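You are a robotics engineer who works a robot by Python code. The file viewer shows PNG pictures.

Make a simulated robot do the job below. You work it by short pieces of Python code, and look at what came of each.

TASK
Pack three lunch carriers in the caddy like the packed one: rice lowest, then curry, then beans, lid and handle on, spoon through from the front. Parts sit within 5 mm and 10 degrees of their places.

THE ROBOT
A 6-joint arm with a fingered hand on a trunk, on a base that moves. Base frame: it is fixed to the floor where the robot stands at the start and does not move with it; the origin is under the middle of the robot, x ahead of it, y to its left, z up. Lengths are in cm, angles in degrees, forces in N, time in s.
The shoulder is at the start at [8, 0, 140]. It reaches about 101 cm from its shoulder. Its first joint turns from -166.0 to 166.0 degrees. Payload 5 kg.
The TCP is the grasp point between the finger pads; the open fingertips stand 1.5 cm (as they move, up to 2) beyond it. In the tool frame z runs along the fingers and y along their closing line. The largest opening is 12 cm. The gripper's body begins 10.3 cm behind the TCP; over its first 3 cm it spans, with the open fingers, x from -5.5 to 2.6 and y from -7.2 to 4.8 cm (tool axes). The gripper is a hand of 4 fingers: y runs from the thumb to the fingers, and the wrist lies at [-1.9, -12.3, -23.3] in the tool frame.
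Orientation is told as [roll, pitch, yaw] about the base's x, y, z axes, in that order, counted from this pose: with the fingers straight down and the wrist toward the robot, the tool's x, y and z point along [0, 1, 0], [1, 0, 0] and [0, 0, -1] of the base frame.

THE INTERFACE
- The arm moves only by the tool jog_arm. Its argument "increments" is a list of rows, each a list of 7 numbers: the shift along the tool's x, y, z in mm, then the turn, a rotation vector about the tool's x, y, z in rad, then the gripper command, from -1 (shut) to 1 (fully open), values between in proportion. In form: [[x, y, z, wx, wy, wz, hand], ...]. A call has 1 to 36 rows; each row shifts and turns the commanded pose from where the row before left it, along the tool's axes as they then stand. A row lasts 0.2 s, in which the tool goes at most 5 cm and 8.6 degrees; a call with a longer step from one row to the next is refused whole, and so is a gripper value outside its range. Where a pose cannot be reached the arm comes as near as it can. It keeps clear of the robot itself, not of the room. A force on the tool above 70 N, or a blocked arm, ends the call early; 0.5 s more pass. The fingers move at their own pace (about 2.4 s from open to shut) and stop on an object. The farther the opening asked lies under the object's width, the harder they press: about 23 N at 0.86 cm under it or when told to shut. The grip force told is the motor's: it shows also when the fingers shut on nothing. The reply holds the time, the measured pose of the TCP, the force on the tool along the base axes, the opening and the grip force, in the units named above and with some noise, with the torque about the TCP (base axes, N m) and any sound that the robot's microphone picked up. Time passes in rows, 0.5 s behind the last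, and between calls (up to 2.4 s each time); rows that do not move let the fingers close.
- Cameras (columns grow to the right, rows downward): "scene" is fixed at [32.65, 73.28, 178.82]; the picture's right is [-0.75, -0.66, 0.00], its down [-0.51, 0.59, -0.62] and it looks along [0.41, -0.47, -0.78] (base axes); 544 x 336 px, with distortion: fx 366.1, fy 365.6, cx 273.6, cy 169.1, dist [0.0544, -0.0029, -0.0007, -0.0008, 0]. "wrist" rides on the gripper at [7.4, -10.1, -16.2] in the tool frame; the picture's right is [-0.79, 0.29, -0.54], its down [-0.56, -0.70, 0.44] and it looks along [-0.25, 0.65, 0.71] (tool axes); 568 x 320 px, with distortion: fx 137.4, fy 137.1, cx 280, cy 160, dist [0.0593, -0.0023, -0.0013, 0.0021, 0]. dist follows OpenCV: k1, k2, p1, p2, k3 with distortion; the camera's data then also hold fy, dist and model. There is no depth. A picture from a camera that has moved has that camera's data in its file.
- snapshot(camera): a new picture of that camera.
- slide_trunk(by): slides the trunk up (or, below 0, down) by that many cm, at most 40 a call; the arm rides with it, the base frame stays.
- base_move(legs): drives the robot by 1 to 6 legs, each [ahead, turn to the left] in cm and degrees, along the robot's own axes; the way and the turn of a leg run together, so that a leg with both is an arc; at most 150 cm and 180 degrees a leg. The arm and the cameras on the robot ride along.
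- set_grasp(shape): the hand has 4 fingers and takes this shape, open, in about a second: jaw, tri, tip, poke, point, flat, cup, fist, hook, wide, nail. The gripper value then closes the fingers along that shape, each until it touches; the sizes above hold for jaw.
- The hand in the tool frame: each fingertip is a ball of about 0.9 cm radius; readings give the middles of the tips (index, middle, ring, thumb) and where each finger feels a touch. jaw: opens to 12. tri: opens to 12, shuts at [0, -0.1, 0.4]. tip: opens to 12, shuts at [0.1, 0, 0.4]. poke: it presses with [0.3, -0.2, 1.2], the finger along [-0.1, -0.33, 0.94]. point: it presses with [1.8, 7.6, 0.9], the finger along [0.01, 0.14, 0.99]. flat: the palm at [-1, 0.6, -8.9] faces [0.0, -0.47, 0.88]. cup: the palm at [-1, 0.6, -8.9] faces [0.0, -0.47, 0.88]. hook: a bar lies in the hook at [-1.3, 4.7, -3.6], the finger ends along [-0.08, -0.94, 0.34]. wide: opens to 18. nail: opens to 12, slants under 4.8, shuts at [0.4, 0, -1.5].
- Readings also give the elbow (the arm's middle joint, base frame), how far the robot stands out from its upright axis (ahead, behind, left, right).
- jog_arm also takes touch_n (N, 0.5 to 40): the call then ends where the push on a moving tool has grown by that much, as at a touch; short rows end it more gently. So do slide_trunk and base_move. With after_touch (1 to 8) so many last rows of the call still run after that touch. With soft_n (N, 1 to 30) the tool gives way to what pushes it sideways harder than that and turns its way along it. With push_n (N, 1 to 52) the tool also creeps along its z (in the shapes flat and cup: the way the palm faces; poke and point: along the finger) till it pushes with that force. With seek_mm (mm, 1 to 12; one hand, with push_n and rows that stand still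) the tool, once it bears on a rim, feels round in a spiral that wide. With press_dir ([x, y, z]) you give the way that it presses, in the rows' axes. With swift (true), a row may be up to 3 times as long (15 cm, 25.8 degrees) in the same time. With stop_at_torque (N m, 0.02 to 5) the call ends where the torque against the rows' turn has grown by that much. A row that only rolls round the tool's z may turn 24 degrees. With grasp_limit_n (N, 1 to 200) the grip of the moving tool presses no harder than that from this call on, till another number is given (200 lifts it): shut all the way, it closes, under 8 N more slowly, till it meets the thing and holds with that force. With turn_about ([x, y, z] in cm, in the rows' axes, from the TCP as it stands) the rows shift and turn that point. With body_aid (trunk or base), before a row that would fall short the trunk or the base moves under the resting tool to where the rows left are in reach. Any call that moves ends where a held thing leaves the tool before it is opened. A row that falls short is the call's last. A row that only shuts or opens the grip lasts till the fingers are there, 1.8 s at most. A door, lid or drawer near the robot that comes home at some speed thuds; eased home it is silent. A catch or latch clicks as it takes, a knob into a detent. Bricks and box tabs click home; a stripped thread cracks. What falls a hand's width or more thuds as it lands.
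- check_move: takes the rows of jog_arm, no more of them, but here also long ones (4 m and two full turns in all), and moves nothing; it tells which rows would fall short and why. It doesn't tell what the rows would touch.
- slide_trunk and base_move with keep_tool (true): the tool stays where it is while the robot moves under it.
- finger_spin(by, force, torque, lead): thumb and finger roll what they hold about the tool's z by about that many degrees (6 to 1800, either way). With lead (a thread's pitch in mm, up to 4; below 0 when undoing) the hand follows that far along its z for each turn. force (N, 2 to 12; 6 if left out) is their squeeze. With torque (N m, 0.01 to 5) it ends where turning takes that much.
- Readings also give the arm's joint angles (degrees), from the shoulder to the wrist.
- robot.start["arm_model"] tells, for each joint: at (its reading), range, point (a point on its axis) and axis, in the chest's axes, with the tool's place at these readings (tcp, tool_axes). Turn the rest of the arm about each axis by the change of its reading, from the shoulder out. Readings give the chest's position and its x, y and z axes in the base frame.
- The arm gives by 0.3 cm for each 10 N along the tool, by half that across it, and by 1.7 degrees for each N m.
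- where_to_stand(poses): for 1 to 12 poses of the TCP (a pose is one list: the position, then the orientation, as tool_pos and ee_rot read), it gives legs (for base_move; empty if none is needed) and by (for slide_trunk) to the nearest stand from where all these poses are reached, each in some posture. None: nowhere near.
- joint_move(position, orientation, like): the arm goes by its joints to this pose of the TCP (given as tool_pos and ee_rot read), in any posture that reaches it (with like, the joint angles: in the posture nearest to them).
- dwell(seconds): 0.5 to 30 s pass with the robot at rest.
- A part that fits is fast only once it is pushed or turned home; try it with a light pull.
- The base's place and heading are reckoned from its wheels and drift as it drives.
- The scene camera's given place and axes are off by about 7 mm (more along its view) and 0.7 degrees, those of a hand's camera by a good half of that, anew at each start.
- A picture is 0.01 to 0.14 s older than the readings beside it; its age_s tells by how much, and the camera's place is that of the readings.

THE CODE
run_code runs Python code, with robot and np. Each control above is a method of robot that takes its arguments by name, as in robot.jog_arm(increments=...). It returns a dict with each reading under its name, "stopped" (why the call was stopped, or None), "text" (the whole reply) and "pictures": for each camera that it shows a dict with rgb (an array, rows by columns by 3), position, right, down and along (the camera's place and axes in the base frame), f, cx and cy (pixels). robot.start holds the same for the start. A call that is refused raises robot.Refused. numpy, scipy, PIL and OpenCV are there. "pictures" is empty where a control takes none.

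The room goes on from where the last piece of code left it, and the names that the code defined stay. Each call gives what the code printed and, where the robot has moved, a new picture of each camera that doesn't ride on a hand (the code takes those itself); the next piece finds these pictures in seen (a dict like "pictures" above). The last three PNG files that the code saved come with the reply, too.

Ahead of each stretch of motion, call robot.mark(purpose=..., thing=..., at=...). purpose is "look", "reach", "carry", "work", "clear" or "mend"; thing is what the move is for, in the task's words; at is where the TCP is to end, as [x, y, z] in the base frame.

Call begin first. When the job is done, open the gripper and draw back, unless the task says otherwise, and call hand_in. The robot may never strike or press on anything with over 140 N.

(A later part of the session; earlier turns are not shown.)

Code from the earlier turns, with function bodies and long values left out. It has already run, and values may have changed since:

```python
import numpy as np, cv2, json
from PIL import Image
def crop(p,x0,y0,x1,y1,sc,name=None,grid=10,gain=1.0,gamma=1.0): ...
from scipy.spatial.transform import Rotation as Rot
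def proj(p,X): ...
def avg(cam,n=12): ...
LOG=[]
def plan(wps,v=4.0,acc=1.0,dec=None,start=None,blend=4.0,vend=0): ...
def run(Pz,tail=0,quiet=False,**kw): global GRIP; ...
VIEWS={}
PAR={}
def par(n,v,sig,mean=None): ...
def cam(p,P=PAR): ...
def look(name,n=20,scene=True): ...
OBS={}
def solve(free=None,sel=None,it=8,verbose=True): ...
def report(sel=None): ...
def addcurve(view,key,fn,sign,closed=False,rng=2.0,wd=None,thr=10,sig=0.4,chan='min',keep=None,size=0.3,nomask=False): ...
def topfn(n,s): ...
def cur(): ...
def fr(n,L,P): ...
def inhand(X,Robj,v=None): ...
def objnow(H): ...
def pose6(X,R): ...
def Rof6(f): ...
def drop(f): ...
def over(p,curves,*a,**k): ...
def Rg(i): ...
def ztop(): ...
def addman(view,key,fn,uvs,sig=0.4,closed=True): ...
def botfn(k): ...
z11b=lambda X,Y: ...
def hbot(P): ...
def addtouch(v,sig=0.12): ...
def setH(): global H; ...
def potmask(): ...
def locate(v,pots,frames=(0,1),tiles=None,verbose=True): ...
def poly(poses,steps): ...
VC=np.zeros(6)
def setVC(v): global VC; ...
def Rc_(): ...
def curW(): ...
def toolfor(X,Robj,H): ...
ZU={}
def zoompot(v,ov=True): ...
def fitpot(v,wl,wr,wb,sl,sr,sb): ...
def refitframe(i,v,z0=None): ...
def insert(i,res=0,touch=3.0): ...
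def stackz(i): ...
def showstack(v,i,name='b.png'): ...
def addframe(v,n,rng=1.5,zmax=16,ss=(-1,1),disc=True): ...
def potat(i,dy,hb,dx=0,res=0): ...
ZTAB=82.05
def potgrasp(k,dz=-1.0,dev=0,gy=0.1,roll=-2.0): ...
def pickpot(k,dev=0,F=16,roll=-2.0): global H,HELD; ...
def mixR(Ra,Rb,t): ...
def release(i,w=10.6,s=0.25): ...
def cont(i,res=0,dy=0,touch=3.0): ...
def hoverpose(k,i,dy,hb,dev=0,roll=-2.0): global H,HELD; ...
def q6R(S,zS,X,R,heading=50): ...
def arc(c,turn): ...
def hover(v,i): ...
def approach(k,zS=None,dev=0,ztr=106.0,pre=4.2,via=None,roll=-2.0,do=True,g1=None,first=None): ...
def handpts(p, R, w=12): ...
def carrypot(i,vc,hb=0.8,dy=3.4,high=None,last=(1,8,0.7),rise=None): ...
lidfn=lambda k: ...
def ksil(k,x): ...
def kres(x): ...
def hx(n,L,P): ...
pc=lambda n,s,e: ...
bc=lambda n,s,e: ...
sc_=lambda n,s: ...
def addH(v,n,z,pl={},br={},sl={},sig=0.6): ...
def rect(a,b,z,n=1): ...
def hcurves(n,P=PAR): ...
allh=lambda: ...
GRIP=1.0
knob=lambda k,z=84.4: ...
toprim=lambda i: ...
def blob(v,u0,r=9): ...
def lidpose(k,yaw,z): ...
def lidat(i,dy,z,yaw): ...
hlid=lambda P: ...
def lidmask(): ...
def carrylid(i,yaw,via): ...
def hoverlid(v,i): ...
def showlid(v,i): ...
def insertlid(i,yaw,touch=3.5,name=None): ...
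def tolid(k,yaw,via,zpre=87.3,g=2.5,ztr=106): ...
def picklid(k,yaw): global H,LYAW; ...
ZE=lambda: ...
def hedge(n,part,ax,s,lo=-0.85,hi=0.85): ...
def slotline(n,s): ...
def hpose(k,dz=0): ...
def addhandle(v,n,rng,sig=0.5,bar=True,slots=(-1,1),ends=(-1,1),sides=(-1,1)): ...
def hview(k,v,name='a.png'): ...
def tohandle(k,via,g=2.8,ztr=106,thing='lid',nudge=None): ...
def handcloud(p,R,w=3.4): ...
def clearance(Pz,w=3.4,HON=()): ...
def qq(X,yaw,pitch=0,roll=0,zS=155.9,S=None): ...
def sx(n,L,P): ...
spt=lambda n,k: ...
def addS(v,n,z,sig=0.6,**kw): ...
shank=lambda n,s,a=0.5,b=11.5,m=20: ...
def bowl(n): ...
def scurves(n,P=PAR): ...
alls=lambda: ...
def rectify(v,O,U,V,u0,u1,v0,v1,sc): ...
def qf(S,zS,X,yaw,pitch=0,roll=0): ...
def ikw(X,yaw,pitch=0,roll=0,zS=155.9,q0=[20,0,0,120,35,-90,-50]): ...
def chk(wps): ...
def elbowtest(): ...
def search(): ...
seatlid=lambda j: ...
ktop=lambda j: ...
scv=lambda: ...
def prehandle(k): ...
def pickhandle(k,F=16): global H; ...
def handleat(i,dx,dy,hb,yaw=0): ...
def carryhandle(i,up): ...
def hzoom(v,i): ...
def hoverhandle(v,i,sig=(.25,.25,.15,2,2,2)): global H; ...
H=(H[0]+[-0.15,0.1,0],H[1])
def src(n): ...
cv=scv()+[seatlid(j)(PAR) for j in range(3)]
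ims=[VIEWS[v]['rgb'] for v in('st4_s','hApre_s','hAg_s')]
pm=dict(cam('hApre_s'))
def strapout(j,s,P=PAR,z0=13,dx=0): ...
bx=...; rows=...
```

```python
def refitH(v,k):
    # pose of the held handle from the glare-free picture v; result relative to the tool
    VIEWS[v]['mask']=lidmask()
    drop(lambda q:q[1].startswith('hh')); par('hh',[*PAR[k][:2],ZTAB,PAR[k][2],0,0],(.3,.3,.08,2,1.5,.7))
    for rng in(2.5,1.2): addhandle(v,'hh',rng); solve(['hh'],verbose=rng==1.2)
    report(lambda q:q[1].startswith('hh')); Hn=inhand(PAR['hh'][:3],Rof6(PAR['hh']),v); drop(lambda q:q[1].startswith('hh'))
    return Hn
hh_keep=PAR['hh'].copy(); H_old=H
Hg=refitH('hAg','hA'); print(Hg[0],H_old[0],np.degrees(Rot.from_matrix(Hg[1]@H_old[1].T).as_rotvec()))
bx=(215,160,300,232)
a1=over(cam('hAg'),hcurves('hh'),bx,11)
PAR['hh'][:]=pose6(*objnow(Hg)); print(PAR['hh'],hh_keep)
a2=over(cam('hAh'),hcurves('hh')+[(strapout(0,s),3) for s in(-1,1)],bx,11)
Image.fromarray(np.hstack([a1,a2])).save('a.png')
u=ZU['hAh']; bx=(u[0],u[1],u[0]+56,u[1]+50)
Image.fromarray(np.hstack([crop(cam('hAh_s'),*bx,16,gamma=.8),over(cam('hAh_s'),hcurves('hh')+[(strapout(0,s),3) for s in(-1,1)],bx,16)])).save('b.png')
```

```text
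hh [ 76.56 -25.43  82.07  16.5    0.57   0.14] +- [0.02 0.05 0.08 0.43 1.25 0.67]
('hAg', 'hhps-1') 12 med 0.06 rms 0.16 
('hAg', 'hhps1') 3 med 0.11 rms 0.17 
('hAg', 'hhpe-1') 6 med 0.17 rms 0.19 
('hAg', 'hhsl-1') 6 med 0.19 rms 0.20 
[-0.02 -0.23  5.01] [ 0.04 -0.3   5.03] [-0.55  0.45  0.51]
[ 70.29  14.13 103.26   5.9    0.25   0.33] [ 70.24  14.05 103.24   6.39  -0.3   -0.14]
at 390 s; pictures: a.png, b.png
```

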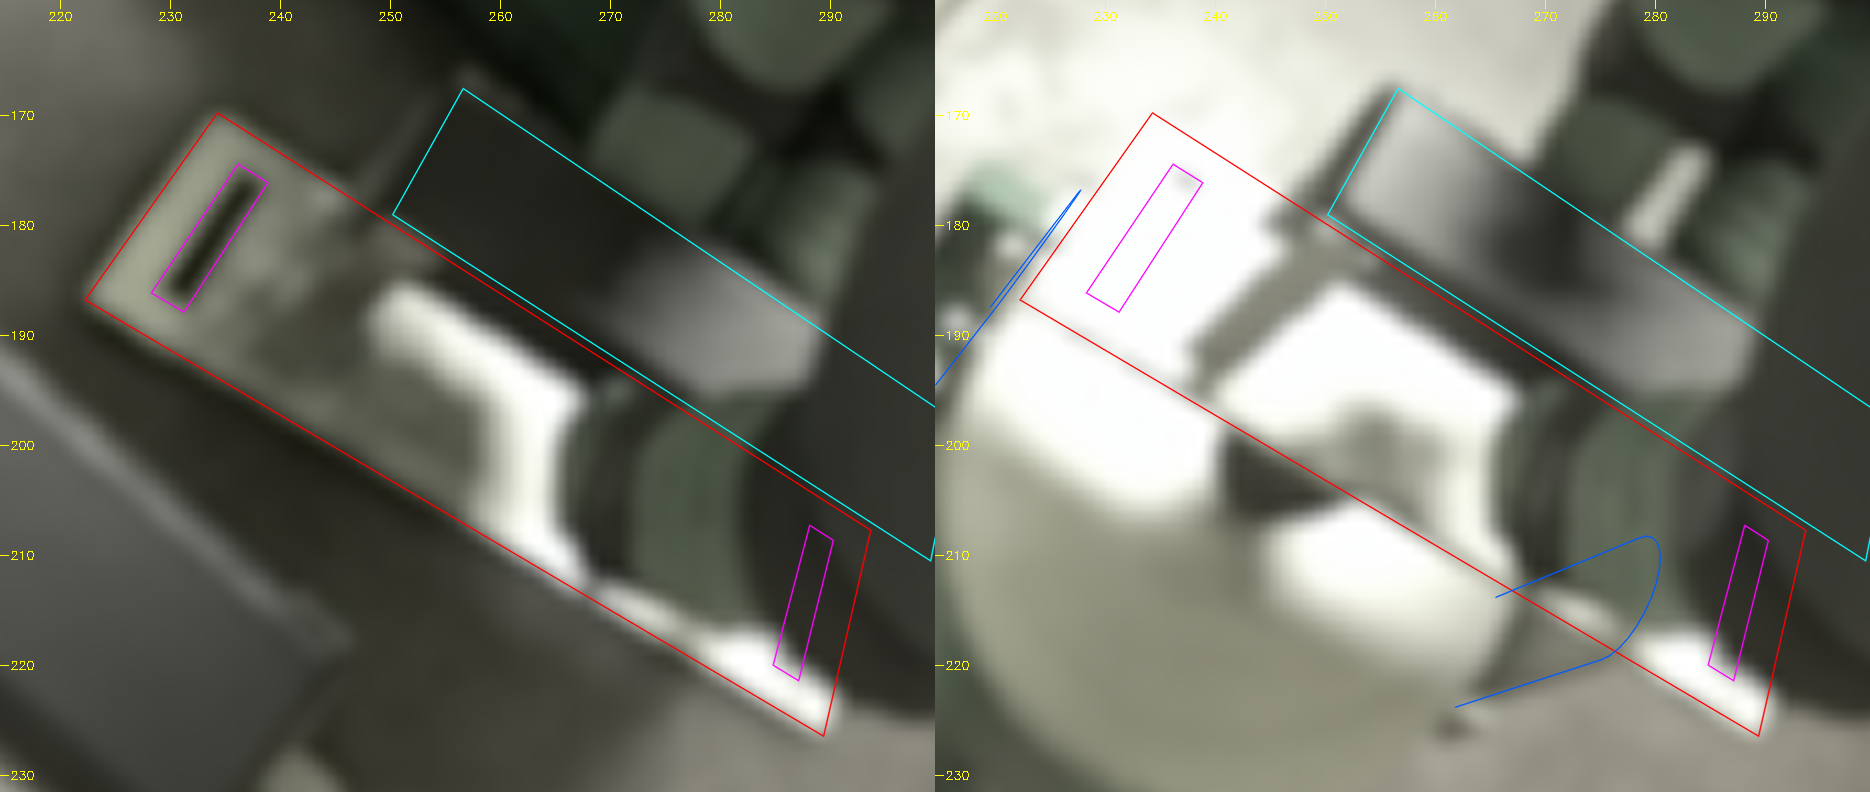

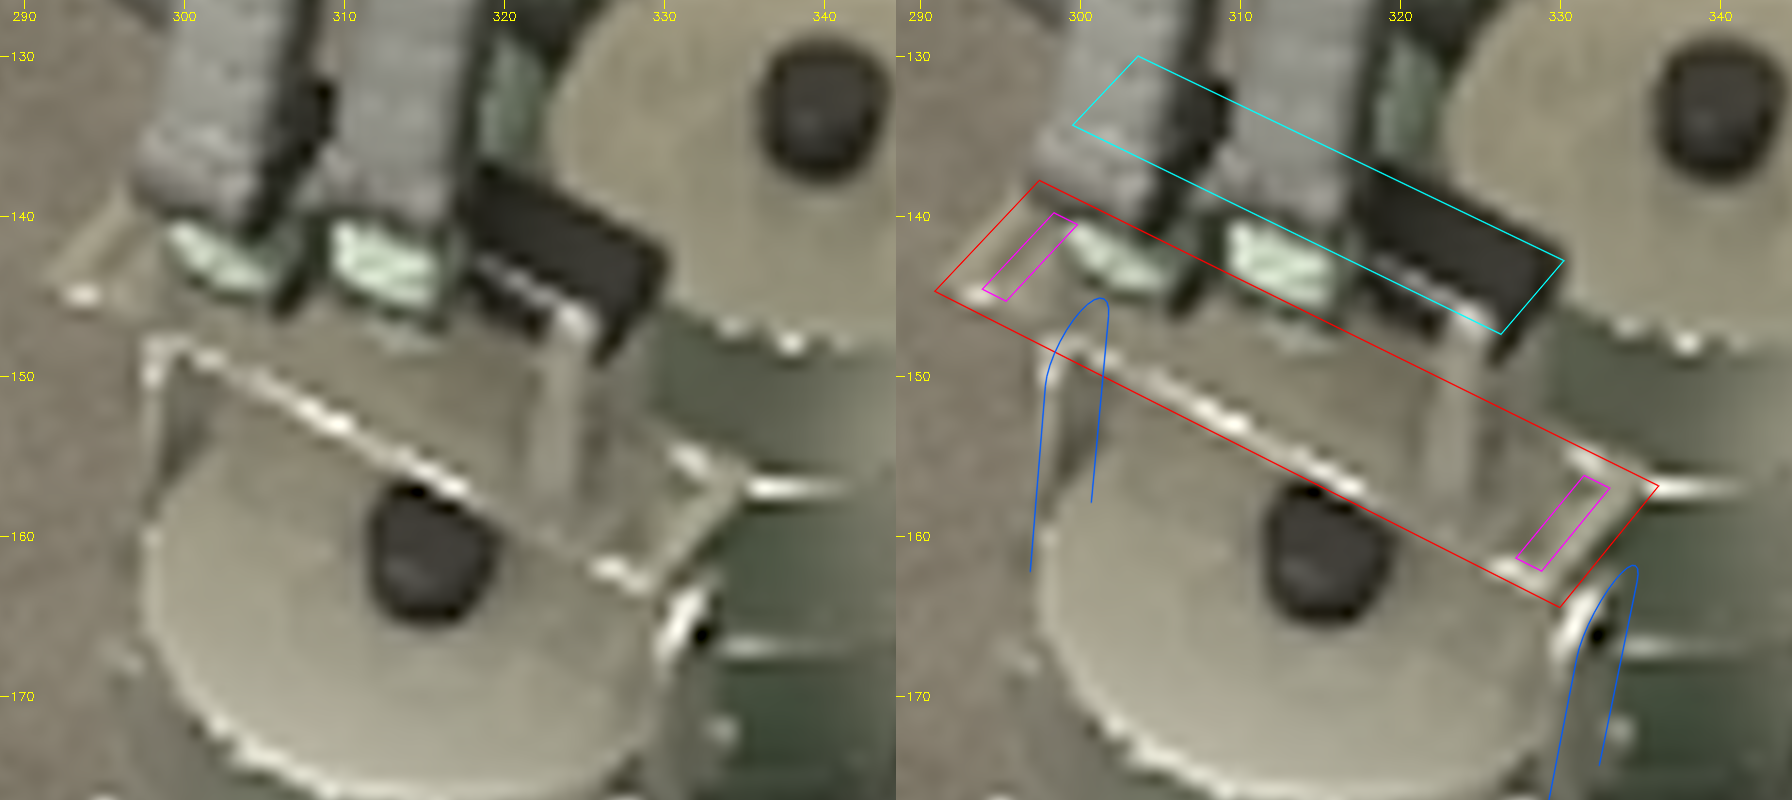

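```python
H=Hg
def relhandle(i):
    X,R=objnow(H); return np.r_[(X[:2]-PAR['g%d'%i][:2])@Rg(i)[:2,:2],X[2]-ztop(),pose6(X,R)[3]-PAR['g%d'%i][2],pose6(X,R)[4:]].round(2)
def checkhandle(v,i):
    look(v); PAR['v_'+v][:]=VC; PAR['hh'][:]=pose6(*objnow(H))
    m=lidmask(); d=PAR['hd']; cv2.fillPoly(m,[cv2.convexHull(proj(cam(v),hx('hh',np.vstack([rect(d[0],d[1],0),rect(d[3],1.3,d[5])]),PAR)).round().astype(np.int32))],1); VIEWS[v]['mask']=cv2.dilate(m,np.ones((5,5),np.uint8))
    for rng in(2,1.2):
        for j in range(3): addcurve(v,'t%dlid'%j,seatlid(j),0,True,rng=rng,chan='r',thr=14,sig=0.7)
        solve(['v_'+v],verbose=rng==1.2)
    setVC(v); PAR['hh'][:]=pose6(*objnow(H)); report(lambda k:k[0]==v); print('rel',relhandle(i))
    cv=hcurves('hh')+[(strapout(i,s),3) for s in(-1,1)]+[seatlid(j)(PAR) for j in range(3)]; bx=(208,158,298,238)
    Image.fromarray(np.hstack([crop(cam(v),*bx,10,gamma=1.0),over(cam(v),cv,bx,10)])).save('a.png')
    u=np.round(proj(cam(v+'_s'),np.r_[PAR['g%d'%i][:2],103])[0]).astype(int); bx=(u[0]-28,u[1]-26,u[0]+28,u[1]+24); ZU[v]=bx[:2]
    Image.fromarray(np.hstack([crop(cam(v+'_s'),*bx,16,gamma=.8),over(cam(v+'_s'),cv,bx,16)])).save('b.png')
print(relhandle(0))
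p0,Rc=cur(); p2,R2=handleat(0,0,0,0.3); print(p2-p0,np.degrees(Rot.from_matrix(R2@Rc.T).as_rotvec()))
Pz=plan([(p2,Rc,None)],v=0.5,acc=0.25); print(len(Pz)); r=run(Pz,tail=1,touch_n=2.5)
checkhandle('hAh2',0)
```

```text
[ 1.06  0.1   0.57 -0.14  0.25  0.33]
[-1.08 -0.19 -0.28] [-0.21 -0.35  0.15]
6
t 391.4 pos [ 70.73  12.54 108.16] rot [-0.15 -2.1  95.81] F [-0.1, -0.1, -0.5] M [-0.01, 0.0, 0.0] w 1.9 16.1 q [-17.0, 47.6, 0.0, 48.2, 25.5, -65.5, -42.7] chest [31.87, -61.86, 155.85]  
    {'touch': [[1.03, 1.03, 0.41], [-1.14, 0.99, 0.43], None, [0.01, -1.44, 0.42]]}
v_hAh2 [-0.05  0.07  0.    0.05  0.02 -0.03] +- [0.03 0.02 0.05 0.1  0.1  0.09]
('hAh2', 't0lid') 17 med 0.14 rms 0.30 
('hAh2', 't1lid') 23 med 0.16 rms 0.32 
rel [ 0.09  0.1   0.46 -0.7   0.27  0.16]
at 391 s; pictures: scene, a.png, b.png
```

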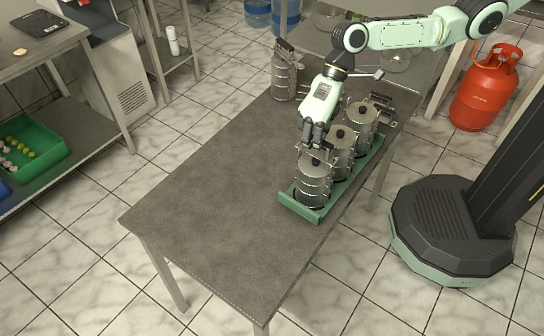

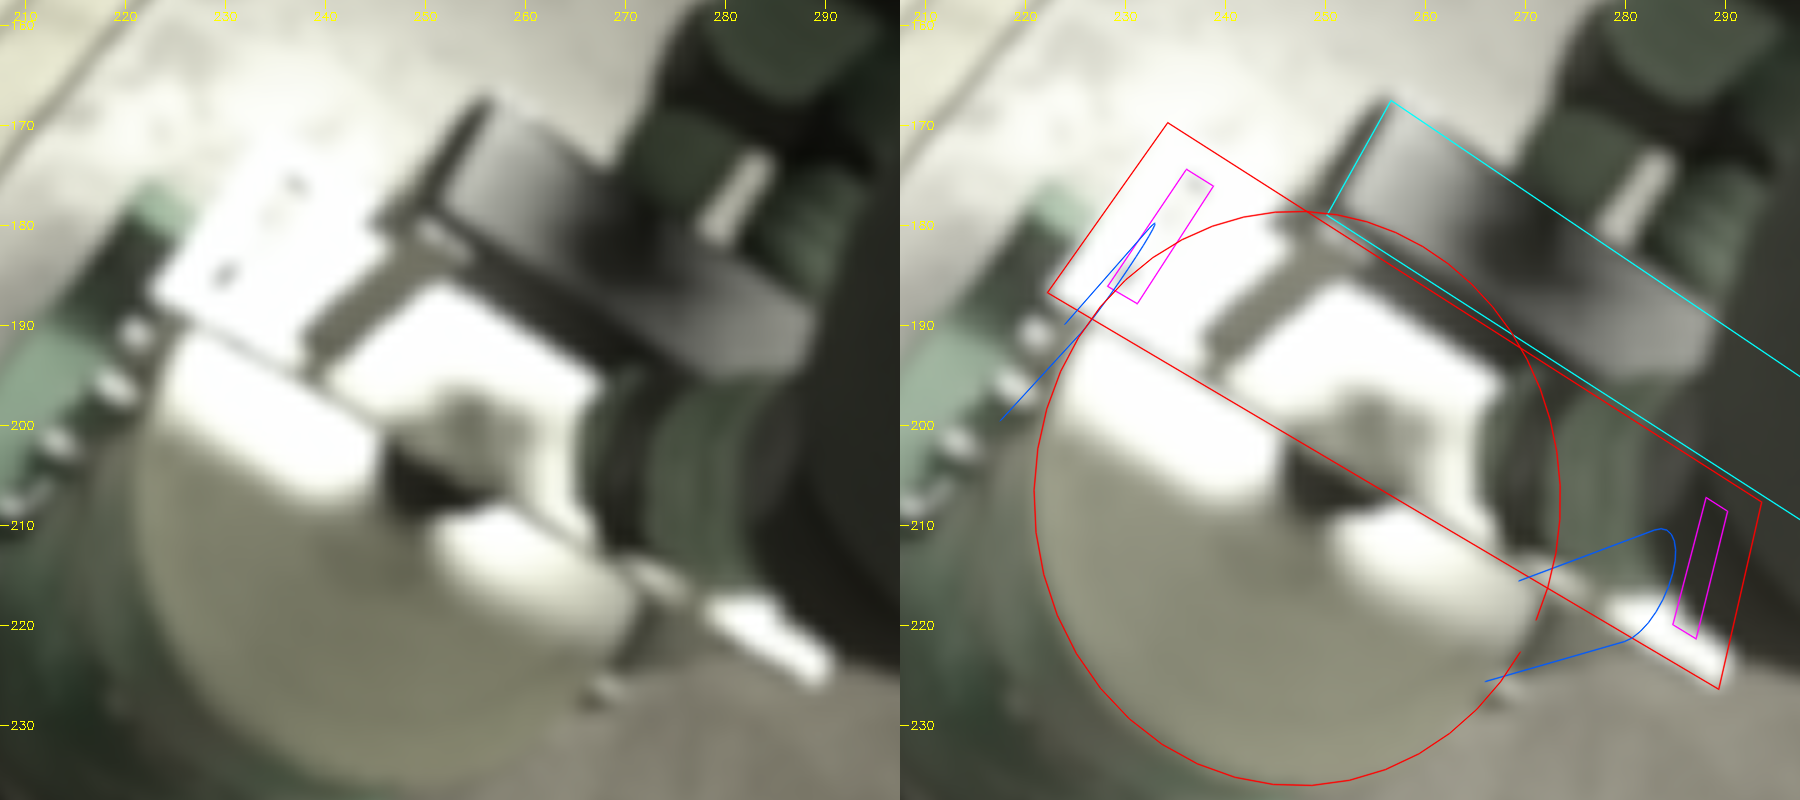

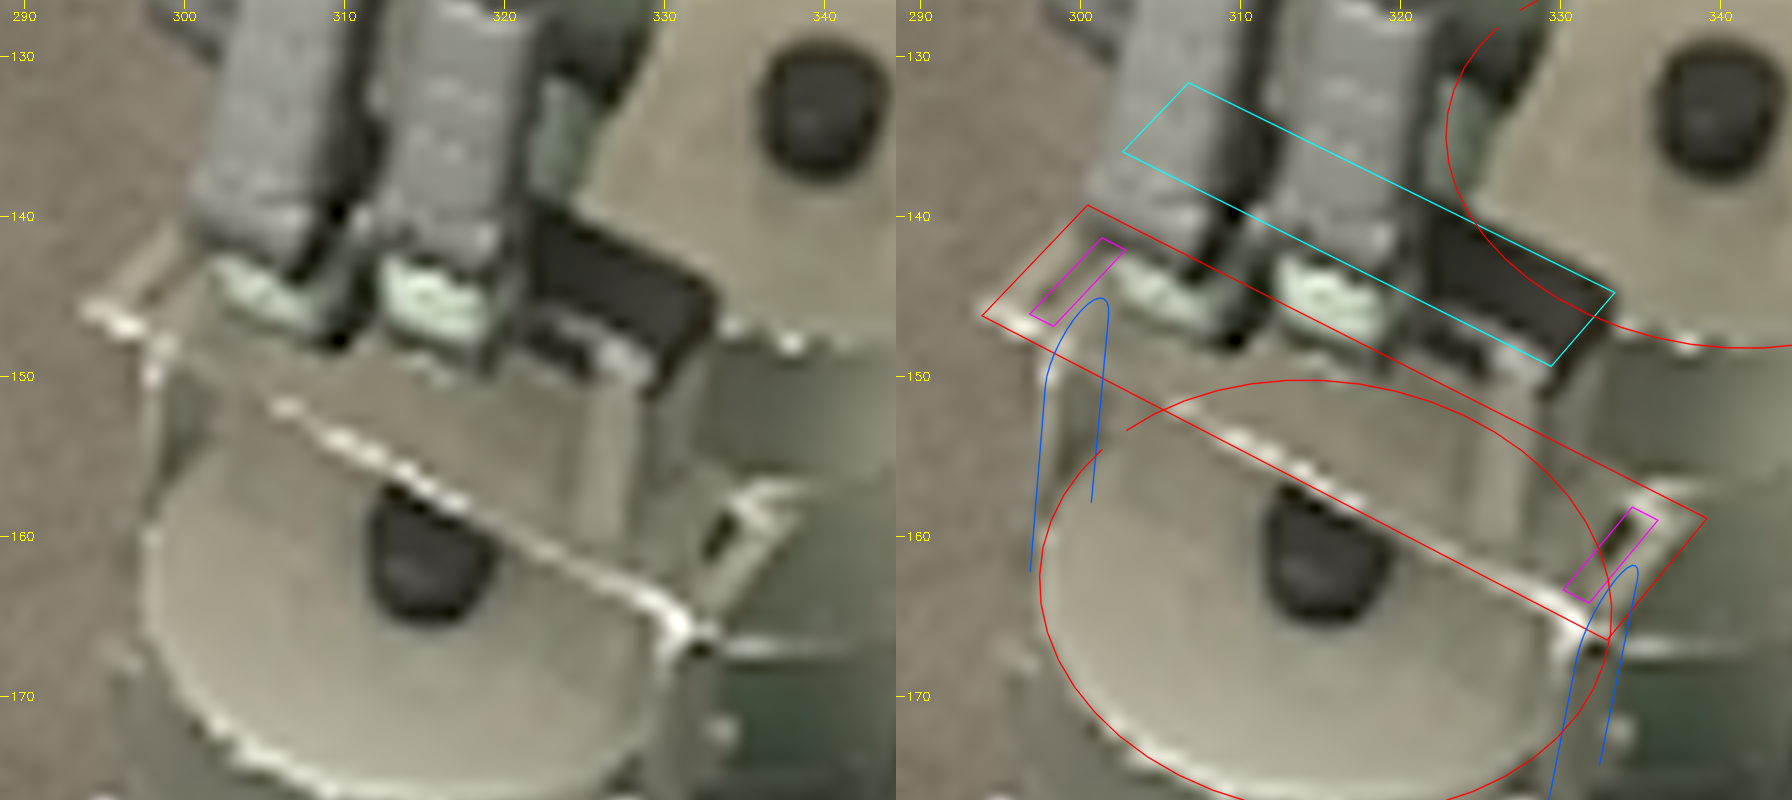

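```python
p0,Rc=cur(); p1,R1=handleat(0,-0.02,0,0.1); p2,R2=handleat(0,-0.02,0,-2.5); print(p1-p0,p2-p0)
Pz=plan([(p1,R1,None,0.2),(p2,R2,None)],v=0.35,acc=0.15); print(len(Pz)); r=run(Pz,tail=1,touch_n=2.5)
checkhandle('hAdn',0)
```

```text
[-0.12 -0.09 -0.36] [-0.12 -0.09 -2.96]
12
t 393.0 pos [ 70.6   12.39 107.49] rot [-0.01 -2.1  96.78] F [0.4, -0.1, 0.0] M [-0.03, 0.02, 0.03] w 1.89 16.1 q [-16.9, 47.8, 0.0, 46.8, 26.3, -64.9, -44.4] chest [31.86, -61.88, 155.85] STOP stopped in row 5: the force on the tool changed by as much as was asked; the commanded pose now lies on the row's line, as far along as the tool got
    {'touch': [[1.04, 1.06, 0.35], [-1.2, 1.13, 0.48], None, [-0.11, -1.42, 0.34]], 'stopped in row 5': "the force on the tool changed by as much as was asked; the commanded pose now lies on the row's line, as far along as the tool got"}
v_hAdn [-0.05  0.1   0.    0.06  0.02 -0.04] +- [0.03 0.02 0.05 0.1  0.1  0.09]
('hAdn', 't0lid') 14 med 0.17 rms 0.27 
('hAdn', 't1lid') 23 med 0.23 rms 0.33 
rel [-0.06 -0.   -0.2   0.27  0.29  0.3 ]
at 393 s; pictures: scene, a.png, b.png
```

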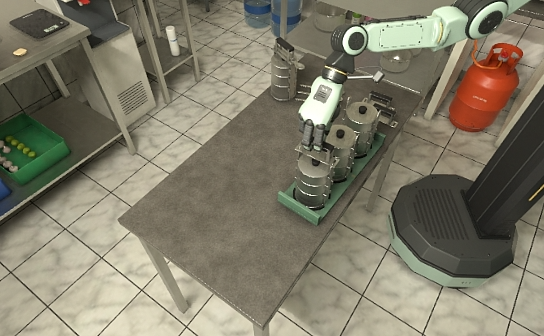

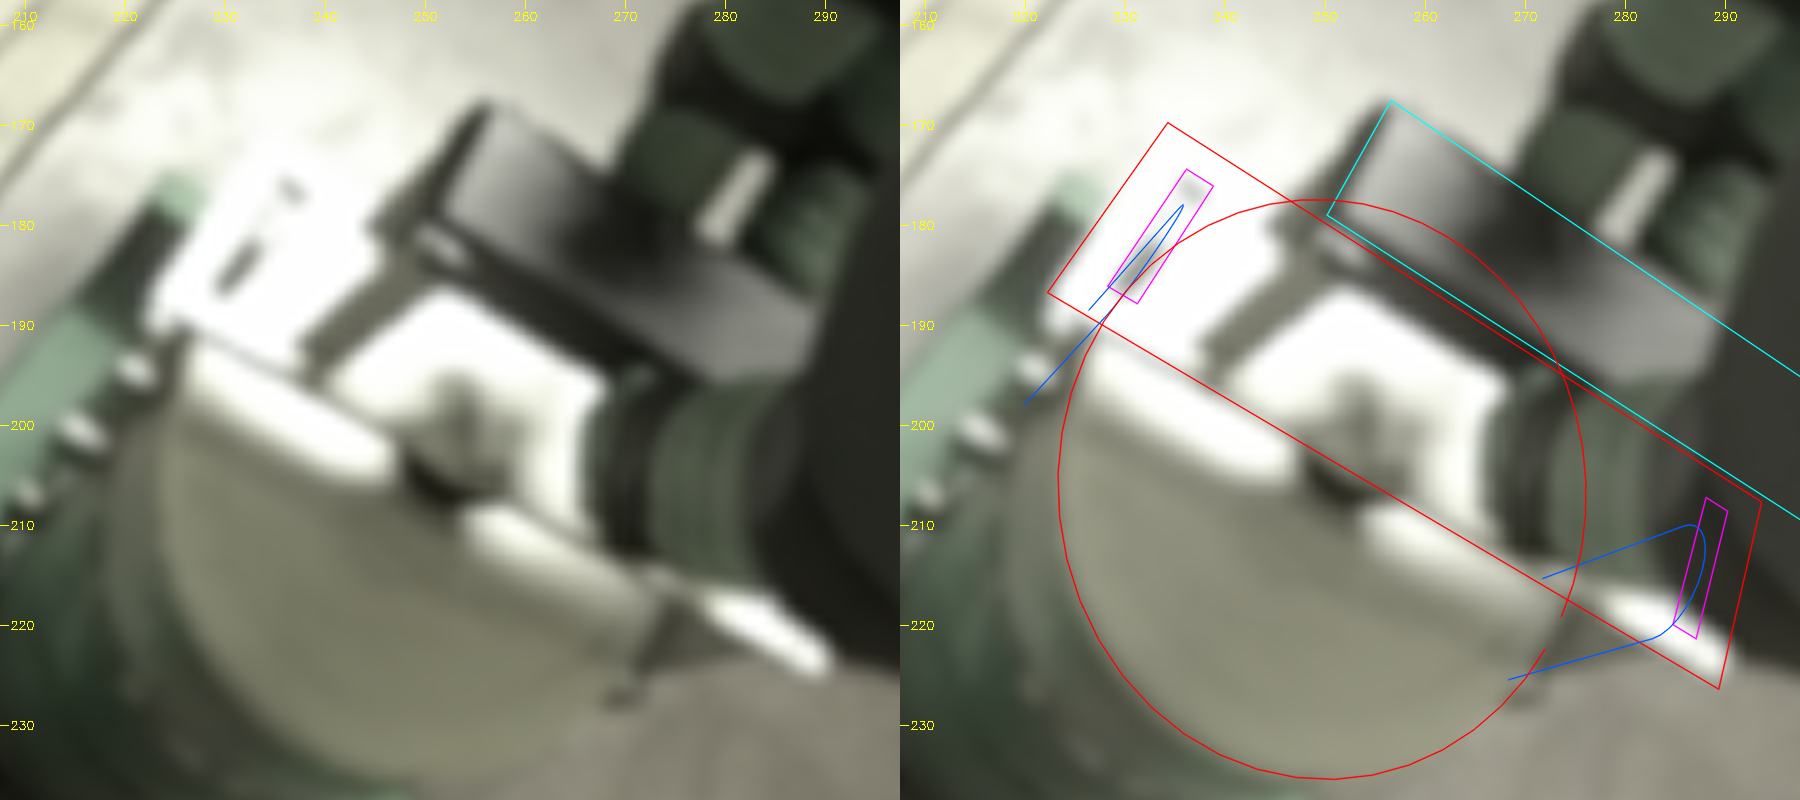

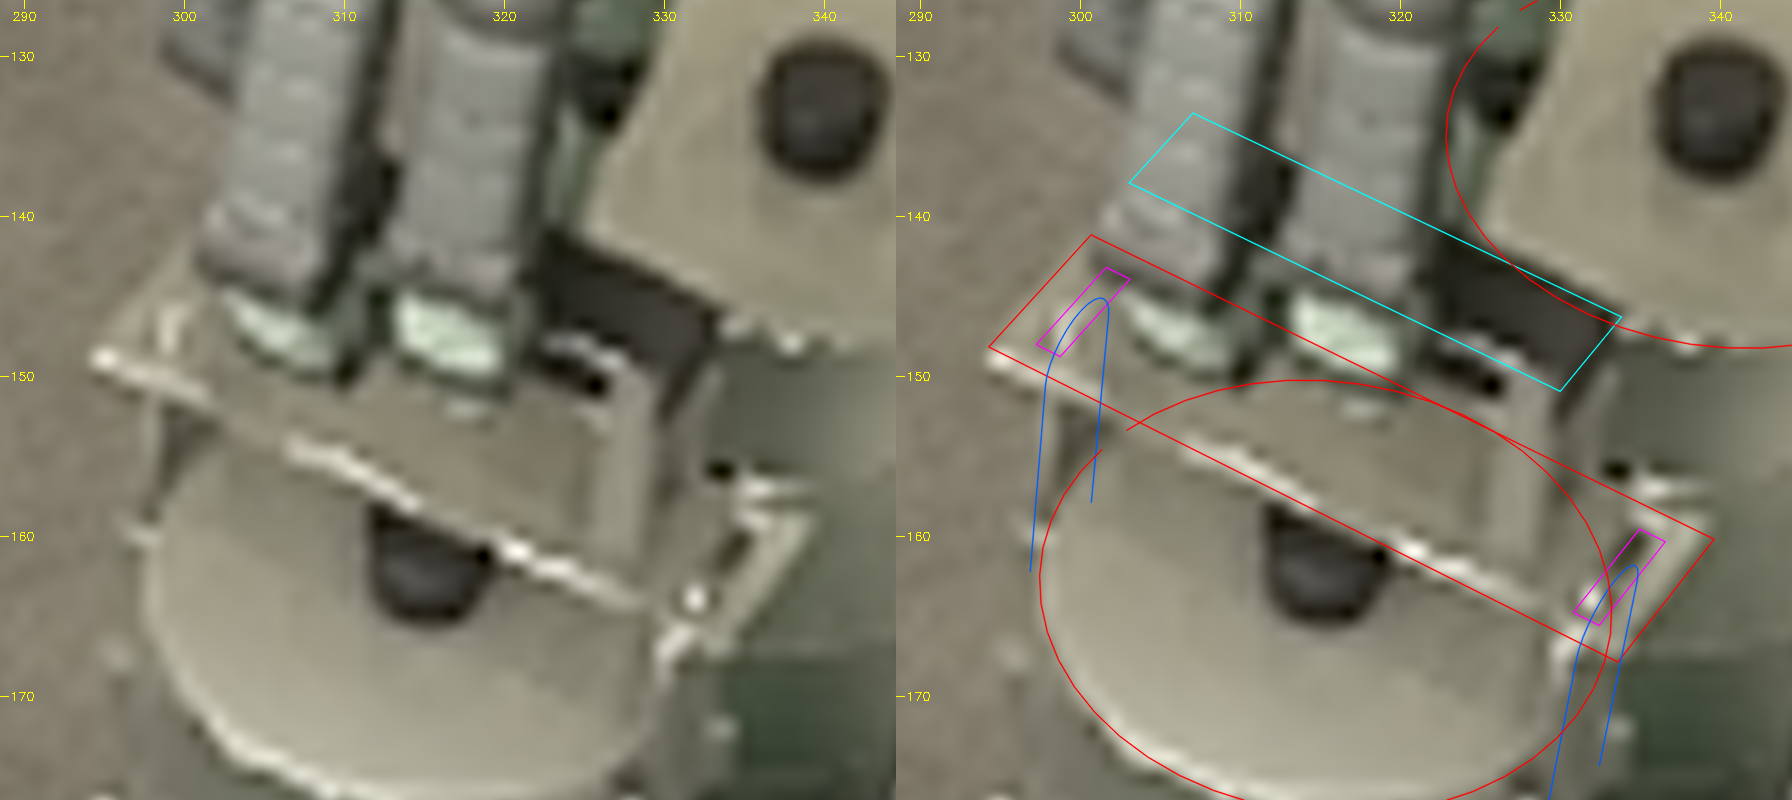

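```python
A=[];B=[]
for v in('hAg','hAh2','hAdn'):
    A.append(crop(cam(v),217,166,245,198,22,gamma=2.5 if v!='hAg' else 1,grid=5)); B.append(crop(cam(v),265,208,293,230,22,gamma=1.2,grid=5))
Image.fromarray(np.vstack([np.hstack(A),np.hstack(B)])).save('a.png')
s=avg('scene',30); pm2=dict(cam('hAdn_s')); pm2['rgb']=s['rgb']
A=[];B=[]
for c in(pm,cam('hAh2_s'),pm2):
    A.append(crop(c,324,154,342,172,34,gamma=1,grid=2)); B.append(crop(c,290,139,308,157,34,gamma=1,grid=2))
Image.fromarray(np.vstack([np.hstack(A),np.hstack(B)])).save('b.png')
for l in LOG[-4:]: print(l['time'],l['ft_force'],l['moment'],l['fingertips'])
```

```text
385.1 [0.4, 0.2, -0.2] [0.05, 0.0, 0.01] [[1.12, 1.78, 0.47], [-1.15, 1.71, 0.5], [-3.27, -0.68, -7.47], [0.04, -2.06, 0.31]]
390.1 [0.7, 0.2, -1.9] [0.02, -0.01, 0.02] [[1.12, 1.78, 0.47], [-1.15, 1.71, 0.5], [-3.26, -0.54, -7.82], [0.04, -2.06, 0.31]]
391.4 [-0.1, -0.1, -0.5] [-0.01, 0.0, 0.0] [[1.12, 1.78, 0.47], [-1.15, 1.71, 0.5], [-3.26, -0.54, -7.82], [0.04, -2.06, 0.31]]
393.0 [0.4, -0.1, 0.0] [-0.03, 0.02, 0.03] [[1.1, 1.68, 0.49], [-1.22, 1.77, 0.51], [-3.26, -0.54, -7.82], [-0.12, -2.16, 0.22]]
at 393 s; pictures: a.png, b.png
```

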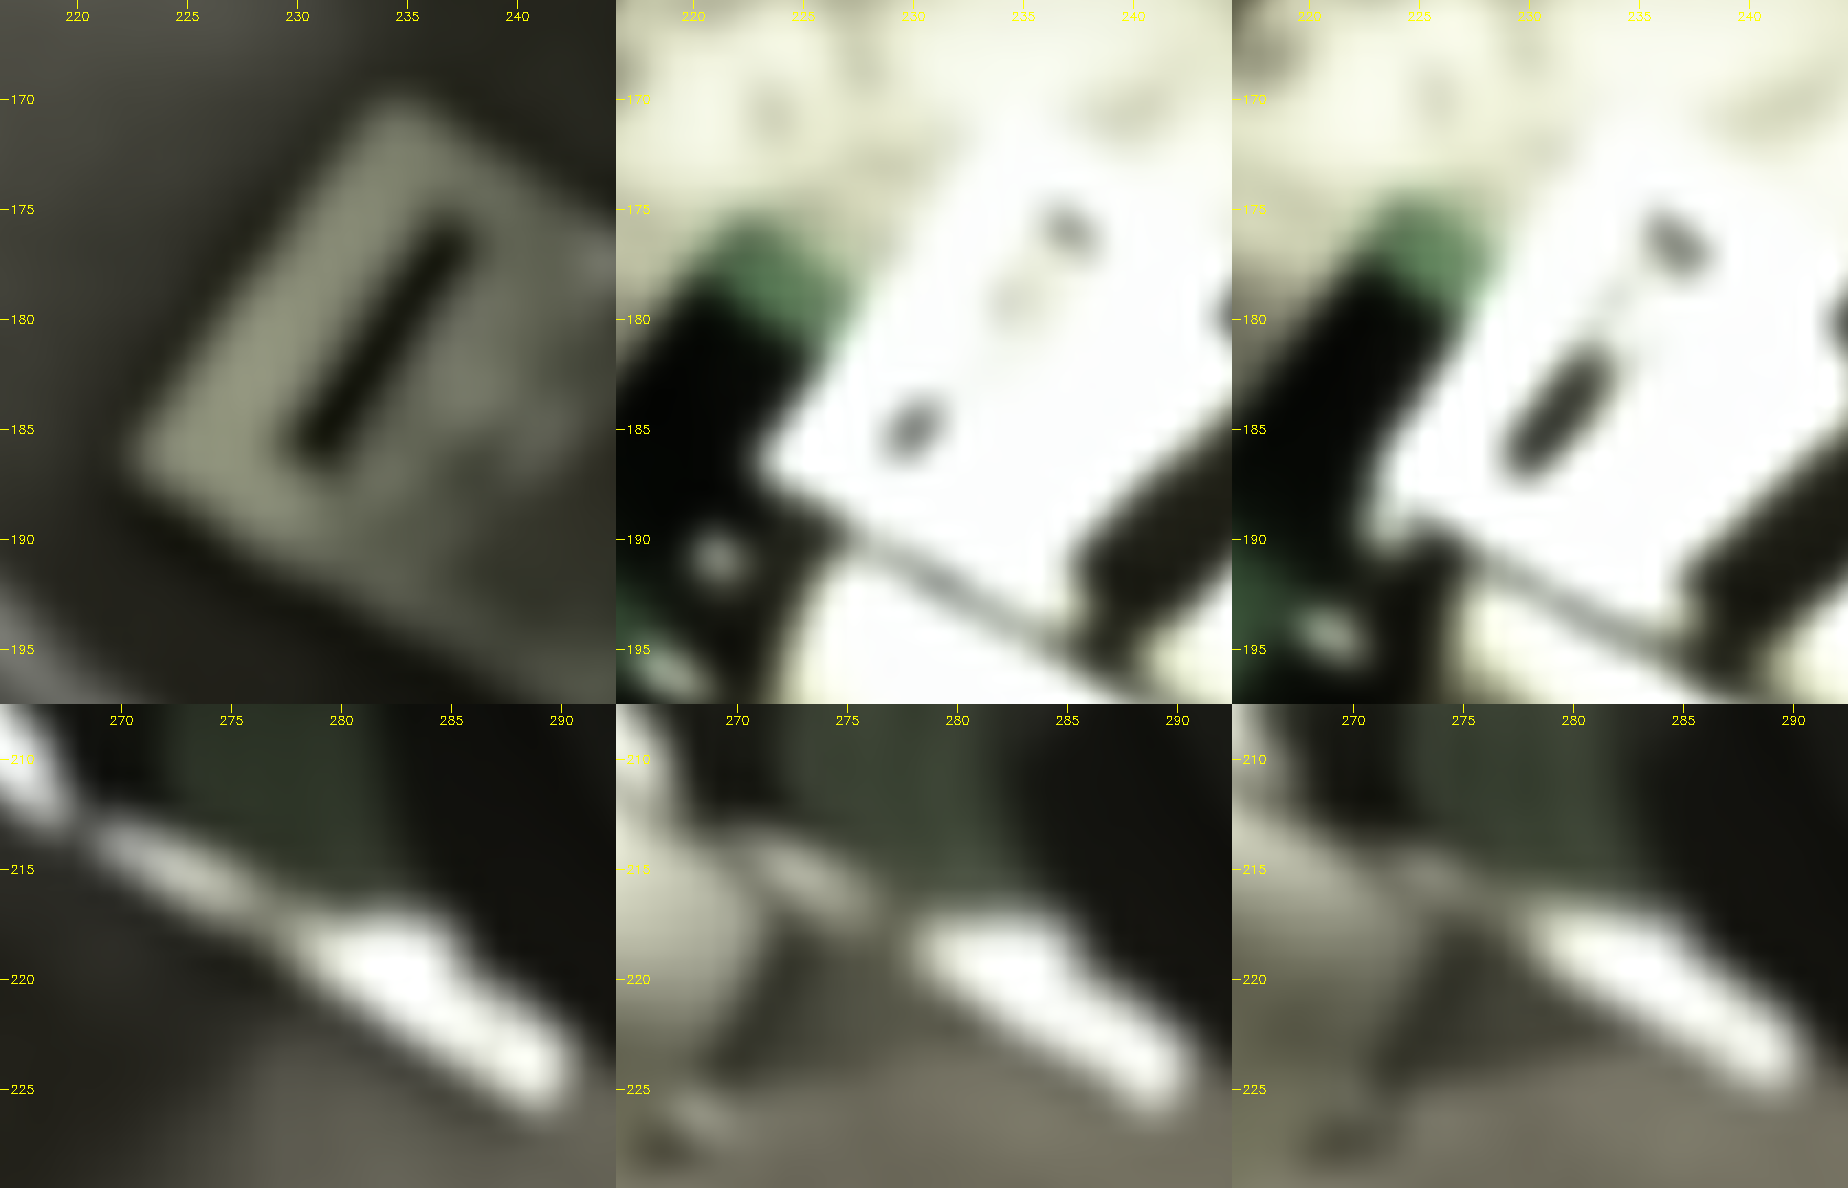

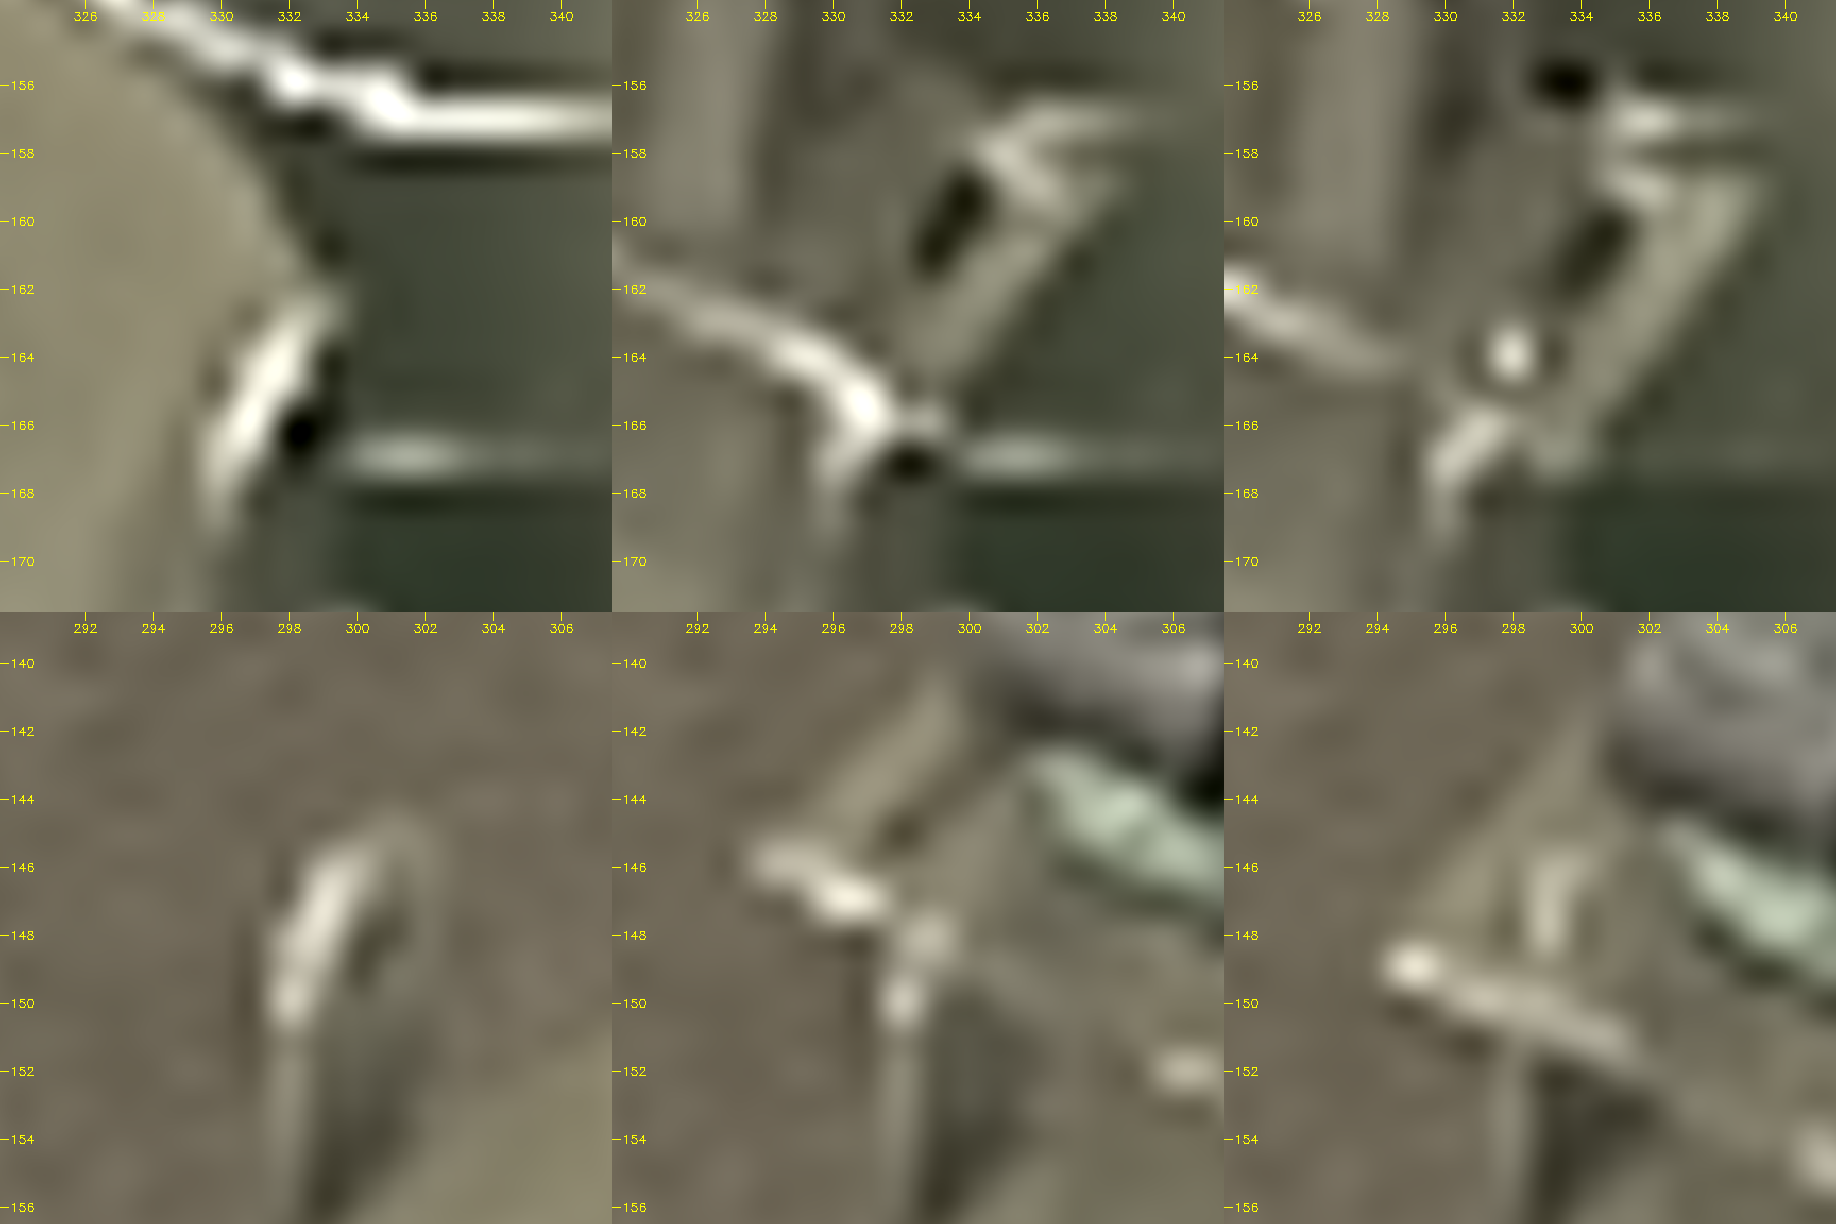

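```python
p0,Rc=cur(); ex=Rc_().T@Rg(0)@[1,0,0]
zs_=np.cumsum([0,.08,.1,.12,.15,.2,.25,.3,.3,.25,.2,.15,.12,.1,.1,.1])
Pz=[(p0+ex*0.08*min(1,k/2)-[0,0,z],Rc,GRIP) for k,z in enumerate(zs_)]
r=run(Pz,tail=2,touch_n=2.5); print(r['fingertips'])
checkhandle('hAdn2',0)
```

```text
t 396.1 pos [ 70.7   12.44 105.59] rot [-0.17 -2.29 96.66] F [0.4, 0.4, 0.6] M [-0.01, -0.01, -0.03] w 1.9 16.0 q [-16.9, 48.1, 0.0, 42.9, 27.0, -61.7, -46.1] chest [31.84, -61.9, 155.85] STOP stopped in row 13: the force on the tool changed by as much as was asked; the commanded pose now lies on the row's line, as far along as the tool got
    {'touch': [[1.15, 1.11, 0.46], [-1.15, 1.12, 0.47], None, [-0.01, -1.42, 0.42]], 'stopped in row 13': "the force on the tool changed by as much as was asked; the commanded pose now lies on the row's line, as far along as the tool got"}
[[1.13, 1.83, 0.53], [-1.25, 1.69, 0.49], [-3.26, -0.54, -7.82], [0.05, -2.0, 0.32]]
v_hAdn2 [-0.08  0.07  0.    0.04  0.03 -0.06] +- [0.03 0.02 0.05 0.1  0.1  0.09]
('hAdn2', 't0lid') 12 med 0.12 rms 0.26 
('hAdn2', 't1lid') 23 med 0.11 rms 0.31 
rel [ 0.02  0.03 -2.11  0.13  0.45  0.16]
at 396 s; pictures: scene, a.png, b.png
```

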